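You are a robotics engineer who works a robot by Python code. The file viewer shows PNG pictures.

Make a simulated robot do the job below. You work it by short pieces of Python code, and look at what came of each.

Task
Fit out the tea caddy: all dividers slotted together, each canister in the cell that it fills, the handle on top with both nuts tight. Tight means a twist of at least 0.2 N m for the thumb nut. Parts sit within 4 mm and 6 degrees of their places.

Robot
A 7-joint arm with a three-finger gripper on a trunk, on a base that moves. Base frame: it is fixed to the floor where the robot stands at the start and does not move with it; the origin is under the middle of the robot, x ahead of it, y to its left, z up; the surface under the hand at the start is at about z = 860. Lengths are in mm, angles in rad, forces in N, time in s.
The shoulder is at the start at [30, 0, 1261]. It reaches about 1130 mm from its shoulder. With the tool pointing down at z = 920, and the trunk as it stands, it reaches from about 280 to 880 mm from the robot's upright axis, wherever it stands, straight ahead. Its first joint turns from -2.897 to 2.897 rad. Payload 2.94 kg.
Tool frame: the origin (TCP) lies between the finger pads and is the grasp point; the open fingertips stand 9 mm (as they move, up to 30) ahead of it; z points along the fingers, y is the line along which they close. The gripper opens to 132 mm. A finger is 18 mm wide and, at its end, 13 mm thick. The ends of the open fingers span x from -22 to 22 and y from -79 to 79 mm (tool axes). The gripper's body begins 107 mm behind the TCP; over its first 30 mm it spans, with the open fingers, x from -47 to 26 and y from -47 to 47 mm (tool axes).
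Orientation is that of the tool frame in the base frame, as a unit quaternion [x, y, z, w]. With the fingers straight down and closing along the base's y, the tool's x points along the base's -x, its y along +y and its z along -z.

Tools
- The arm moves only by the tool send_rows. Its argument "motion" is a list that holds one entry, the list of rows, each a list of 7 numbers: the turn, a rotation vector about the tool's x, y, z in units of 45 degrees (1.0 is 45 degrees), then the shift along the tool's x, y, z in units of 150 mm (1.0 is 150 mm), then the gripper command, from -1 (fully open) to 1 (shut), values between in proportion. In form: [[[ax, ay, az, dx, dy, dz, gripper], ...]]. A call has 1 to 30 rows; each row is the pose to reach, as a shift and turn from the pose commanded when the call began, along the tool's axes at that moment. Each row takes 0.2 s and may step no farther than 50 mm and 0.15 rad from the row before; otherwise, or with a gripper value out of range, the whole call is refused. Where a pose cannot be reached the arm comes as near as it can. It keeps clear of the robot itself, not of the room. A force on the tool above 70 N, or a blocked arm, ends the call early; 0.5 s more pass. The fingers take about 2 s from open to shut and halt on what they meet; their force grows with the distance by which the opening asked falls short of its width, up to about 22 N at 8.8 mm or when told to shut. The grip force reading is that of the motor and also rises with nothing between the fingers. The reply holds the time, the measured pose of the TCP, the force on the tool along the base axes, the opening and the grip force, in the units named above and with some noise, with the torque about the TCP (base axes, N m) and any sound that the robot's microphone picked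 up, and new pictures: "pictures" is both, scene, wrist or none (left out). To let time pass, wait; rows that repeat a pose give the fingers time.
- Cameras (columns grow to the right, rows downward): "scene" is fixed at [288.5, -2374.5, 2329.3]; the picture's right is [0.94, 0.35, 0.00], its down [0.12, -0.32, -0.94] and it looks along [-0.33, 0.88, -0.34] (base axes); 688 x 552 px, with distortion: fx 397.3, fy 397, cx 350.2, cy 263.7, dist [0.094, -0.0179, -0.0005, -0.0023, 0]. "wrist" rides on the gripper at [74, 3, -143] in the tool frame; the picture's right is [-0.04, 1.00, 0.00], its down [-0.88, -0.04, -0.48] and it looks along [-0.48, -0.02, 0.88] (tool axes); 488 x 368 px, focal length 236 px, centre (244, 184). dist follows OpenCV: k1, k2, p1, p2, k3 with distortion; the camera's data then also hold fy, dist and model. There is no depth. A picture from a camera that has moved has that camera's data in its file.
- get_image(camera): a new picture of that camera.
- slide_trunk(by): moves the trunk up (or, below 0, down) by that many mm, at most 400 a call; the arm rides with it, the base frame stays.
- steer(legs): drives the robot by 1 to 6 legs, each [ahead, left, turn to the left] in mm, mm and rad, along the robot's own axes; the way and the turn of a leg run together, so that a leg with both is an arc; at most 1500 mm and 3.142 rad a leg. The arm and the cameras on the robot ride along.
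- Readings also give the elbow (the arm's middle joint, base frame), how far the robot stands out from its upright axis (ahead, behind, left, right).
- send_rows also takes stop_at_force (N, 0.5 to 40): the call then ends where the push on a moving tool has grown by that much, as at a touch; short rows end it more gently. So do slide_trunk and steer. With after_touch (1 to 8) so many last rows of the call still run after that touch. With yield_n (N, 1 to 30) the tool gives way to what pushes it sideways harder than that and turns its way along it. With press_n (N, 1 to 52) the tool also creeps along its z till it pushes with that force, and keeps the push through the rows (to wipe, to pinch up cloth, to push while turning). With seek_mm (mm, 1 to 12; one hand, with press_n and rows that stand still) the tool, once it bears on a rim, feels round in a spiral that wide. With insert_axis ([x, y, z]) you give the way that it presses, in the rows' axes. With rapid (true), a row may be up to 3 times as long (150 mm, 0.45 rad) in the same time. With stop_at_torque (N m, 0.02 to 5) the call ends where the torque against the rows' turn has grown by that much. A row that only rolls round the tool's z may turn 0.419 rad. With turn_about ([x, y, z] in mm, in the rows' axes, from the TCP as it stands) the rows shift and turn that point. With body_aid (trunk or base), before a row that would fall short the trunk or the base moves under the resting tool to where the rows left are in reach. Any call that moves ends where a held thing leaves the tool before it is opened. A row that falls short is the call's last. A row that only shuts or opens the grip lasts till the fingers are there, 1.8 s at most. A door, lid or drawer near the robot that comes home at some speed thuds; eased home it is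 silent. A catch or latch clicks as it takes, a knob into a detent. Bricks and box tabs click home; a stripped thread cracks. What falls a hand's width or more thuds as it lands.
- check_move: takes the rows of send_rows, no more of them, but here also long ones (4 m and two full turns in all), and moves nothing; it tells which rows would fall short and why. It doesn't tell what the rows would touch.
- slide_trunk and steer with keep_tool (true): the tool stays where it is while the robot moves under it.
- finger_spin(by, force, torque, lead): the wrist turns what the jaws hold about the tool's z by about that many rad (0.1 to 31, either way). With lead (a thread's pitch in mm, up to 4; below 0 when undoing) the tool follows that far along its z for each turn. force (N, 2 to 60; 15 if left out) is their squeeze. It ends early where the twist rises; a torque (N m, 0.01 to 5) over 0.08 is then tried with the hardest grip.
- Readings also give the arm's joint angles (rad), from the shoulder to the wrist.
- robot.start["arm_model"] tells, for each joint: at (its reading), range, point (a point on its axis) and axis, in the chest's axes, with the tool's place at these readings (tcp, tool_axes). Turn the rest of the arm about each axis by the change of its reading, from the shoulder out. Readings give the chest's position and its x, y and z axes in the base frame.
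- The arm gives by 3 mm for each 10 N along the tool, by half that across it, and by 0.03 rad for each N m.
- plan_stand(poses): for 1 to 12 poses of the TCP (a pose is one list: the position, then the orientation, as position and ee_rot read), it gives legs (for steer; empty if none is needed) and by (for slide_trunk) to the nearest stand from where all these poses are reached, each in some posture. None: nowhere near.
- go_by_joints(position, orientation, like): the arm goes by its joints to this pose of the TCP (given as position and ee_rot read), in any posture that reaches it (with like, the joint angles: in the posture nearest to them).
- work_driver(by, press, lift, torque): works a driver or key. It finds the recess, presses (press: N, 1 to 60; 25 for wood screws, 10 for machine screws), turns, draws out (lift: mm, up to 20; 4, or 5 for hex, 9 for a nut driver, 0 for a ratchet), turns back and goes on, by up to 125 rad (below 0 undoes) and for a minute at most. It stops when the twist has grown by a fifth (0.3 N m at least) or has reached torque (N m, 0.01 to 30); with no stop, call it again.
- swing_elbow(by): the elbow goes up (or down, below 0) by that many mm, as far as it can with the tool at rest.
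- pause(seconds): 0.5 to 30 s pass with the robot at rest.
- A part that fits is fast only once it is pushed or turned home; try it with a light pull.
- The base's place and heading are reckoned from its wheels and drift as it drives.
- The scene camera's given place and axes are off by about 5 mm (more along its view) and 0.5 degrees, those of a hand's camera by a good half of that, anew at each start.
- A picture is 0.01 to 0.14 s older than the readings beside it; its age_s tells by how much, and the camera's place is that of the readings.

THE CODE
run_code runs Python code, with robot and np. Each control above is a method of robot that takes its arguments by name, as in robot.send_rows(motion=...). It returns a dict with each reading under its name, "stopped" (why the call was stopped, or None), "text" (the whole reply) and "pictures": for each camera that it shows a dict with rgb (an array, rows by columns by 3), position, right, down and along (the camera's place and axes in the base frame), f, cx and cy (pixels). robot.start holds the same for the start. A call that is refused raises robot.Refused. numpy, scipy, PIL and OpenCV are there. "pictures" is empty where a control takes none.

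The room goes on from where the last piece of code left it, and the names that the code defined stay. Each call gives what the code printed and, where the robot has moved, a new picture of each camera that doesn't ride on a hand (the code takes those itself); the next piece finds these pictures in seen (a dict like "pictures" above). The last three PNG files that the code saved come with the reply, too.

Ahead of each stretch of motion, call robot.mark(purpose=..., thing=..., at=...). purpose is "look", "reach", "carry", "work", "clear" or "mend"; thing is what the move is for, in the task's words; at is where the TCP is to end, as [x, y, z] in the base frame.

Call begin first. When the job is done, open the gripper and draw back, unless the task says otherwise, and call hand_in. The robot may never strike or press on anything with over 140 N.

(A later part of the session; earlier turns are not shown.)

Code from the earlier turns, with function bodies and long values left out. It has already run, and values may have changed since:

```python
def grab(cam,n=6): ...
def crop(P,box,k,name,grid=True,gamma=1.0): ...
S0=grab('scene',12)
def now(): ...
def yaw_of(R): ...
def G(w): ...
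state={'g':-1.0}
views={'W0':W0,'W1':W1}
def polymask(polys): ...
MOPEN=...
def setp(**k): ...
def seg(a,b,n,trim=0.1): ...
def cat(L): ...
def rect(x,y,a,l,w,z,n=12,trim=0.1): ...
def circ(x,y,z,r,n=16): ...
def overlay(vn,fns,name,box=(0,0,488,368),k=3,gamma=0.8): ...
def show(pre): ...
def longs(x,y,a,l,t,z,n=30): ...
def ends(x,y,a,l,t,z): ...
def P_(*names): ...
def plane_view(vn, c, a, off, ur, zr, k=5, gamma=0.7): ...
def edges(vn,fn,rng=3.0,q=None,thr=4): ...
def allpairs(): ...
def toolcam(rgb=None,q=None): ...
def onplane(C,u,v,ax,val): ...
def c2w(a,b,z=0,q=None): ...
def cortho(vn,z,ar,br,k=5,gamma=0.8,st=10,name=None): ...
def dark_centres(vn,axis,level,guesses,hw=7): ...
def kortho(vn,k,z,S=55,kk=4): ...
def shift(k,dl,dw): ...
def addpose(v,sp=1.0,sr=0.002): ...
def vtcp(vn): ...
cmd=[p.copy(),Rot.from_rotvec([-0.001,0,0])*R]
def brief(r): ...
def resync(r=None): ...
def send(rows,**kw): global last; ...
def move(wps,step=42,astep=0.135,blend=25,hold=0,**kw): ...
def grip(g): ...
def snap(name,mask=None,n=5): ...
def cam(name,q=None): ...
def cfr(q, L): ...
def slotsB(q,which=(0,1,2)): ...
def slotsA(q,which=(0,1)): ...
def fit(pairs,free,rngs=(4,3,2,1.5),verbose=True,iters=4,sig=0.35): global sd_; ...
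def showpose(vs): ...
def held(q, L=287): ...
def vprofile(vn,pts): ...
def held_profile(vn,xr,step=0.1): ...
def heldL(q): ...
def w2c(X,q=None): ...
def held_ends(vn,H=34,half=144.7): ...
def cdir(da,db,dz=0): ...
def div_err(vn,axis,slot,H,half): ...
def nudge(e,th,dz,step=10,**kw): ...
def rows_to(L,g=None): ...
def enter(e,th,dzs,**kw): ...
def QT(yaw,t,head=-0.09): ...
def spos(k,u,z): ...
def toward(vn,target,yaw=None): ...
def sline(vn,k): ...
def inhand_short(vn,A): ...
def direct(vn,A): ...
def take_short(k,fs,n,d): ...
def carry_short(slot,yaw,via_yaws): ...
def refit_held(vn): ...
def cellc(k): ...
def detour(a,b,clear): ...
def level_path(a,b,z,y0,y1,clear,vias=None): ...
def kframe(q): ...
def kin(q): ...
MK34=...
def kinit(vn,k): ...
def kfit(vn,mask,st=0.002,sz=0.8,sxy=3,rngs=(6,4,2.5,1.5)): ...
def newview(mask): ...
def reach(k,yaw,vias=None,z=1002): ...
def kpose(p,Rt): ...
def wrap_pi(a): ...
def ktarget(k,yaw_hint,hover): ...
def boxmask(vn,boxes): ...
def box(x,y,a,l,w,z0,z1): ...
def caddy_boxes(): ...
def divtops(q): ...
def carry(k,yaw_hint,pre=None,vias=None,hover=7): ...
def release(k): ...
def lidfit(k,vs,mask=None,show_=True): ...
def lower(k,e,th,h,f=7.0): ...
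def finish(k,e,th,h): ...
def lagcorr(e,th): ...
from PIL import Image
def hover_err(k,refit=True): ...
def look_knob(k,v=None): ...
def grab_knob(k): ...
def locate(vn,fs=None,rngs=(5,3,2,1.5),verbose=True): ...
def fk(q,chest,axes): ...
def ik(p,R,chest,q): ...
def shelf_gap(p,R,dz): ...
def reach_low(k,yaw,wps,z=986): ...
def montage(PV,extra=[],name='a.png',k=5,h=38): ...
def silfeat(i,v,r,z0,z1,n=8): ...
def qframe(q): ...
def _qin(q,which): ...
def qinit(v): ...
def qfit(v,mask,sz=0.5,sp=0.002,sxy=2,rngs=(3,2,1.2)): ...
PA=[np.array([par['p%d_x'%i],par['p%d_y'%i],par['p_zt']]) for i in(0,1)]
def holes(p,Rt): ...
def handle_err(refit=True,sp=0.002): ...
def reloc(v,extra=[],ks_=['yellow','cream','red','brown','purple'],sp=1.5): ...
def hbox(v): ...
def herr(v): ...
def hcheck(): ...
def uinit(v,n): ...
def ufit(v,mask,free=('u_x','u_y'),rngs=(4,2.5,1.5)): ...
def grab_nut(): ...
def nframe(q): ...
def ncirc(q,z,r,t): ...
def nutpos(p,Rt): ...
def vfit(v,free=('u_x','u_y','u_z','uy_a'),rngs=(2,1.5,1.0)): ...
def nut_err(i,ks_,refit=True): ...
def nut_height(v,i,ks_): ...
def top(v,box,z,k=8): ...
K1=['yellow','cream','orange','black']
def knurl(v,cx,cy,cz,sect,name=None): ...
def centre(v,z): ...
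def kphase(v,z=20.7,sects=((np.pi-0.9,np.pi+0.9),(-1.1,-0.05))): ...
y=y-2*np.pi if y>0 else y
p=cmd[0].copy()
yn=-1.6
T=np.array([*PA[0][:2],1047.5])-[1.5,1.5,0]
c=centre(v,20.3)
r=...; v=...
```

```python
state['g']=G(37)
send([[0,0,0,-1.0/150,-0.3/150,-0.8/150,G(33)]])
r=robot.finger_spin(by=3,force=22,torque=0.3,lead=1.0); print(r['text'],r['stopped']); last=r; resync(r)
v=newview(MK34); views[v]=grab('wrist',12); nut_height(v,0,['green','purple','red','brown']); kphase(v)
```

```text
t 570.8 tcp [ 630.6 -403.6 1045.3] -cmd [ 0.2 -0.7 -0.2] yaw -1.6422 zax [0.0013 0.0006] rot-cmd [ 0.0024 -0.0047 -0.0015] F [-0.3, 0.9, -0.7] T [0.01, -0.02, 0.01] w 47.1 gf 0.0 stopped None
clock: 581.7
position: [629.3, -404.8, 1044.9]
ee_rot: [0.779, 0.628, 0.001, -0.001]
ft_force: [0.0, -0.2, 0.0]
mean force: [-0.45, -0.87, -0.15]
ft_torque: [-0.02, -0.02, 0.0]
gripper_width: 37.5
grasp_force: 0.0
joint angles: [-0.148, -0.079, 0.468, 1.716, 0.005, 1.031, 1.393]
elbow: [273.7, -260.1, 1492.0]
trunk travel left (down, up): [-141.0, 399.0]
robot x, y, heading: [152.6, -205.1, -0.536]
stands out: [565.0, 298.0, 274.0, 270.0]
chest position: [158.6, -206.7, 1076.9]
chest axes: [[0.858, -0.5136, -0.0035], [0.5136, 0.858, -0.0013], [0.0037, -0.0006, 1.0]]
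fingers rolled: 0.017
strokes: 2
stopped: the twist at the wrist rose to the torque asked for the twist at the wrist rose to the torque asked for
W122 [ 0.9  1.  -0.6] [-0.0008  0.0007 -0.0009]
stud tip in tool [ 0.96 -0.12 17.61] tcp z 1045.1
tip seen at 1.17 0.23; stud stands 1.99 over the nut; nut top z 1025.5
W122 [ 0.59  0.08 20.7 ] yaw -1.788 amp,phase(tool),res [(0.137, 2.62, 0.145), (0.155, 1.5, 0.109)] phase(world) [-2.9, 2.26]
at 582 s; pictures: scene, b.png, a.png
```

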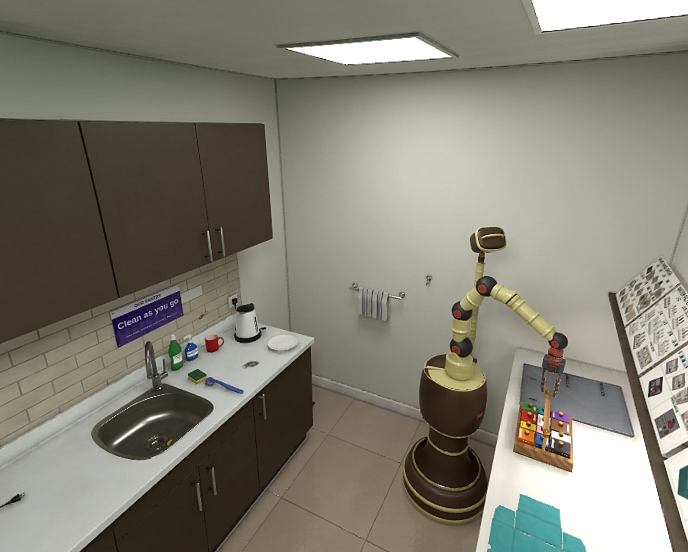

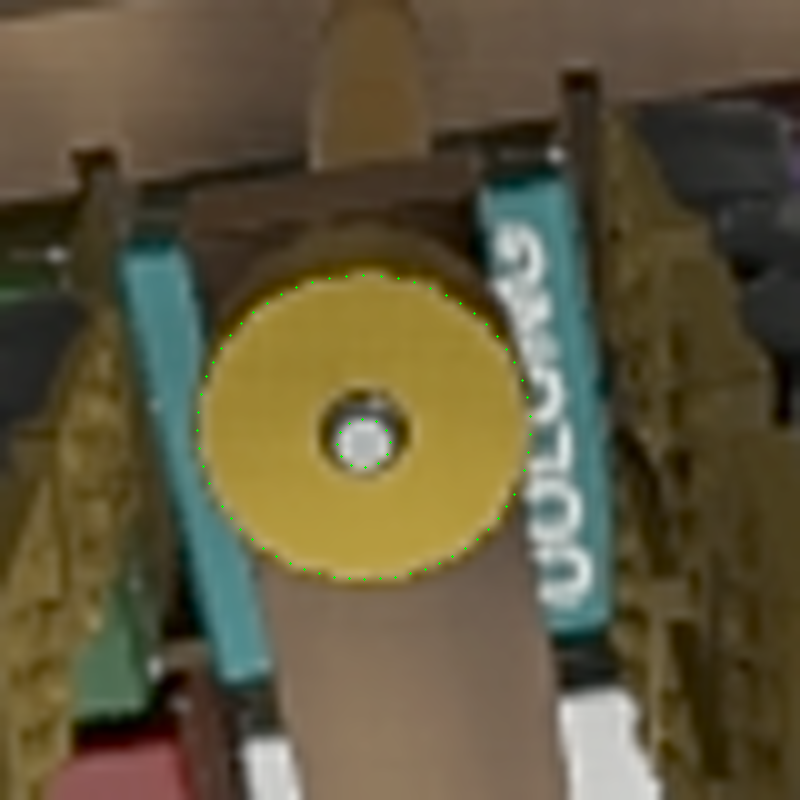

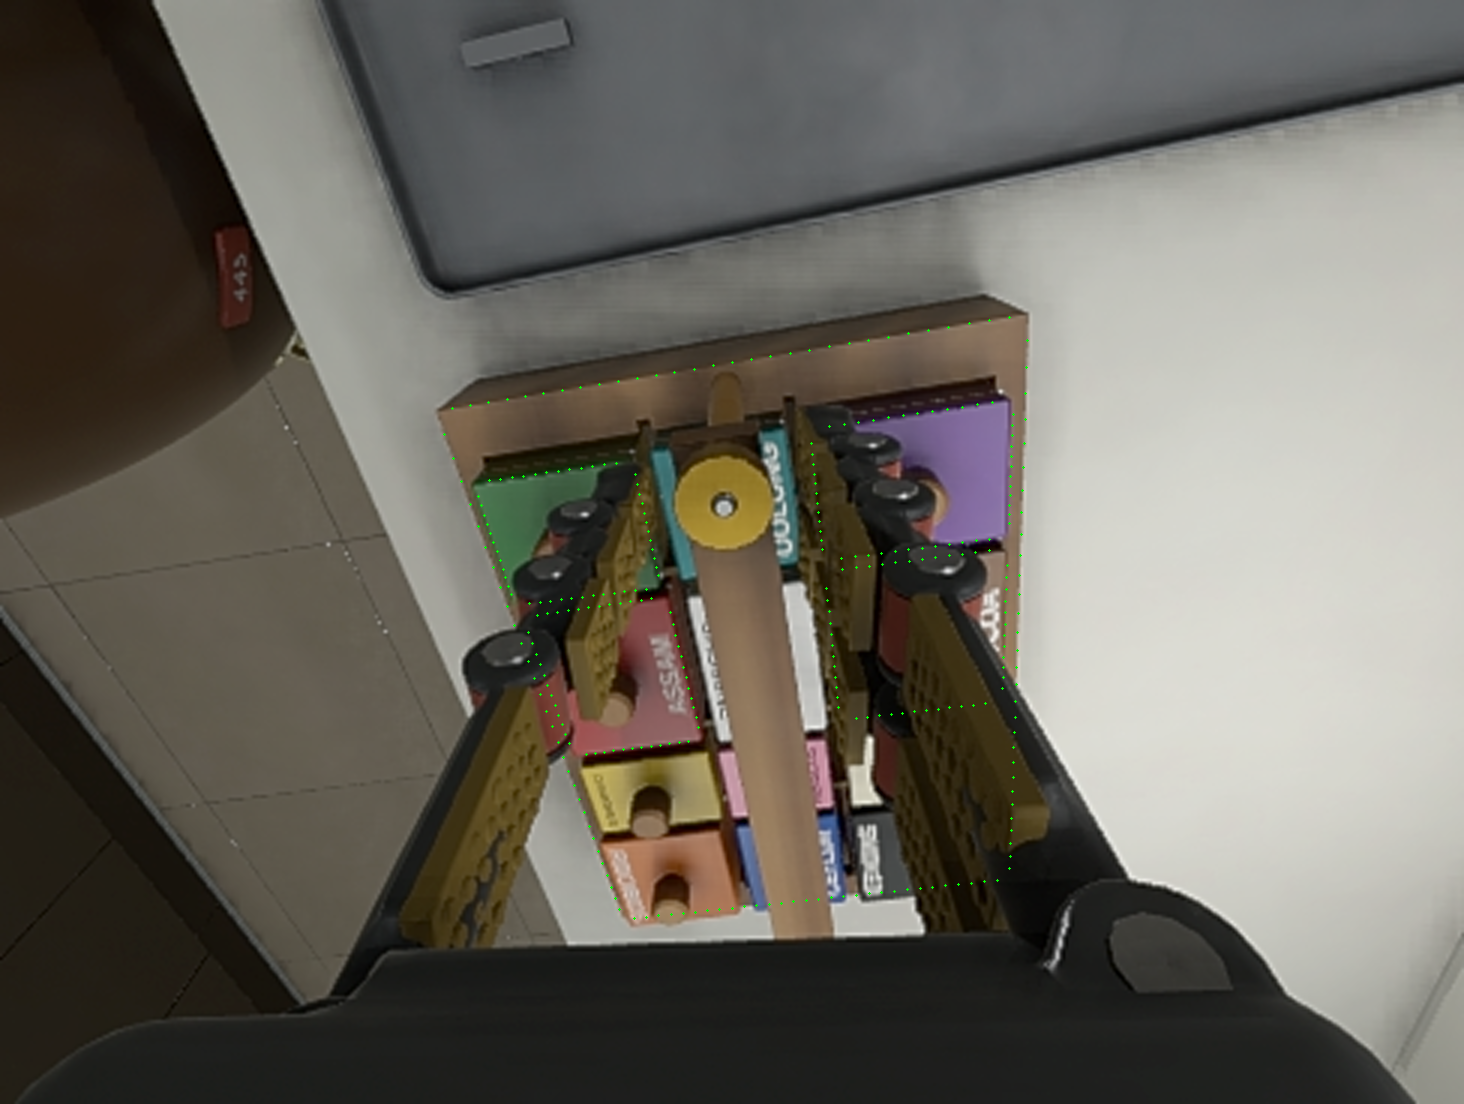

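```python
robot.mark(purpose='clear',thing='tea caddy',at=[575,-340,1170]); state['g']=G(37.5)
p=cmd[0].copy(); y=yaw_of(cmd[1])
move([(p+[0,0,45],y,G(60)),([575,-340,1170],y,-1.0)],step=36,blend=20,hold=2)
v=newview(MOPEN); views[v]=grab('wrist',12); crop(views[v],(0,0,488,368),3,'a.png')
S1=grab('scene',6); a=np.concatenate([S0['rgb'][330:552,470:688],S1['rgb'][330:552,470:688]],1); Image.fromarray(a).resize((436*3,222*3),Image.BICUBIC).save('b.png')
a=np.concatenate([S0['rgb'][240:552,590:688],S1['rgb'][240:552,590:688]],1); Image.fromarray(a).resize((196*3,312*3),Image.BICUBIC).save('c.png')
```

```text
t 583.5 tcp [ 576.  -339.6 1170.4] -cmd [1.  0.4 0.4] yaw -1.7859 zax [-0.0045 -0.0019] rot-cmd [-0.0019  0.0045  0.001 ] F [-0.9, 0.5, 0.5] T [0.01, -0.01, 0.03] w 131.7 gf 0.0 stopped None
    ['mean force: [-0.54, 0.43, -0.06]']
at 583 s; pictures: scene, a.png, b.png, c.png
```

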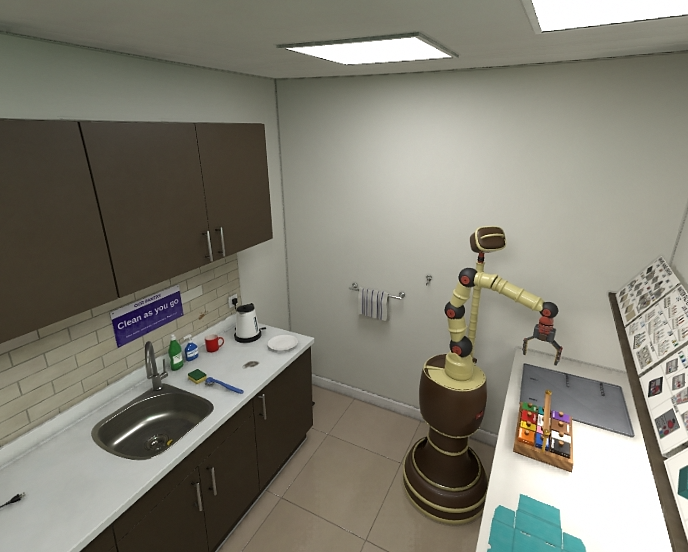

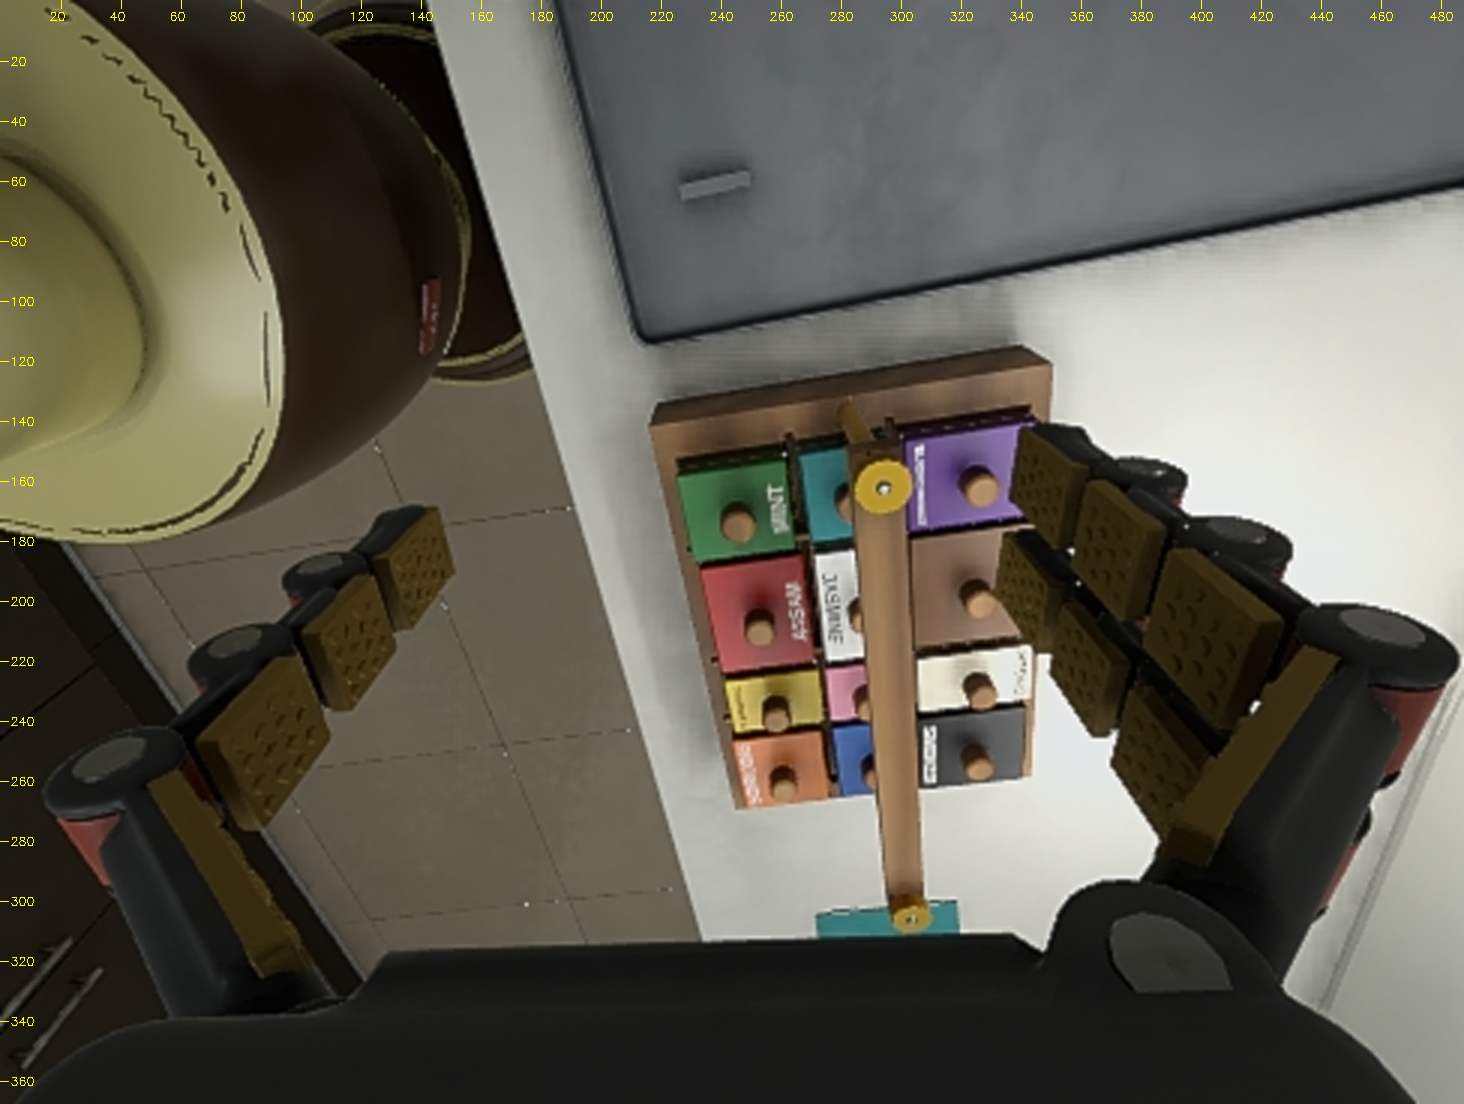

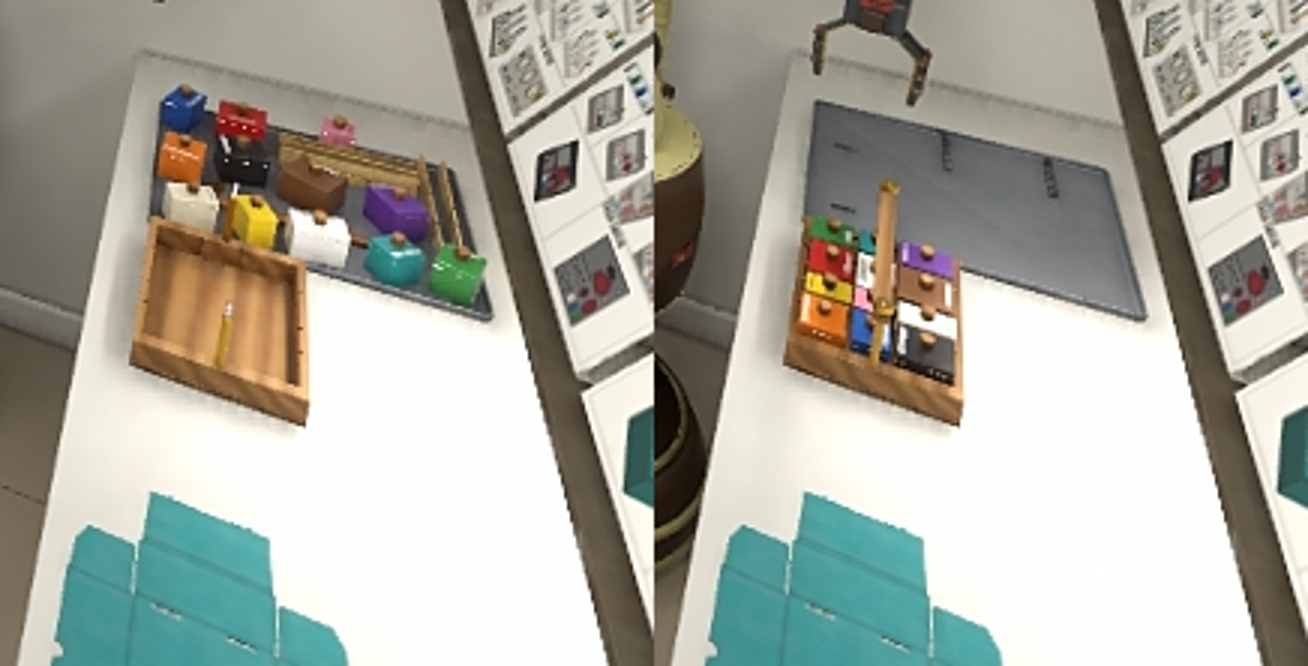

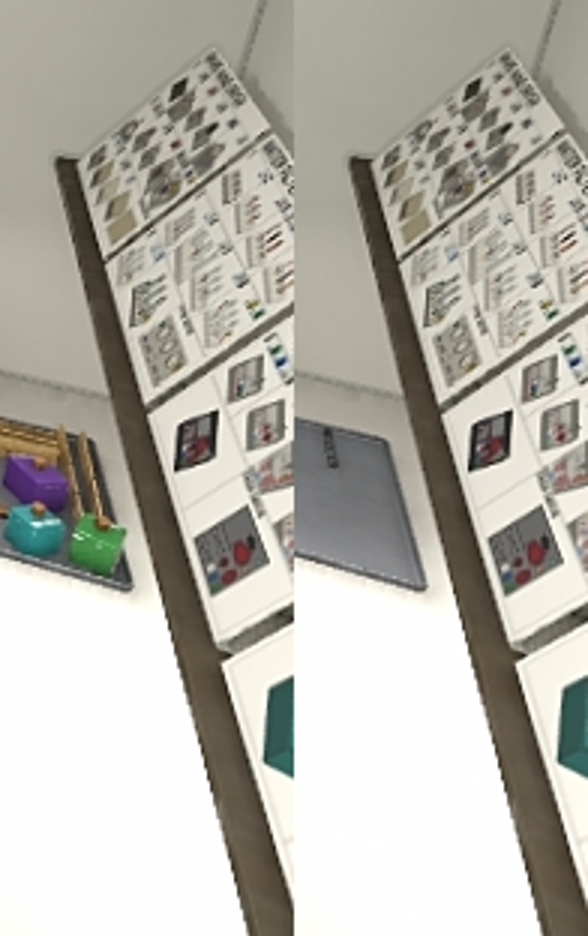

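Request:
hand_in()

```text
Handed in.
```

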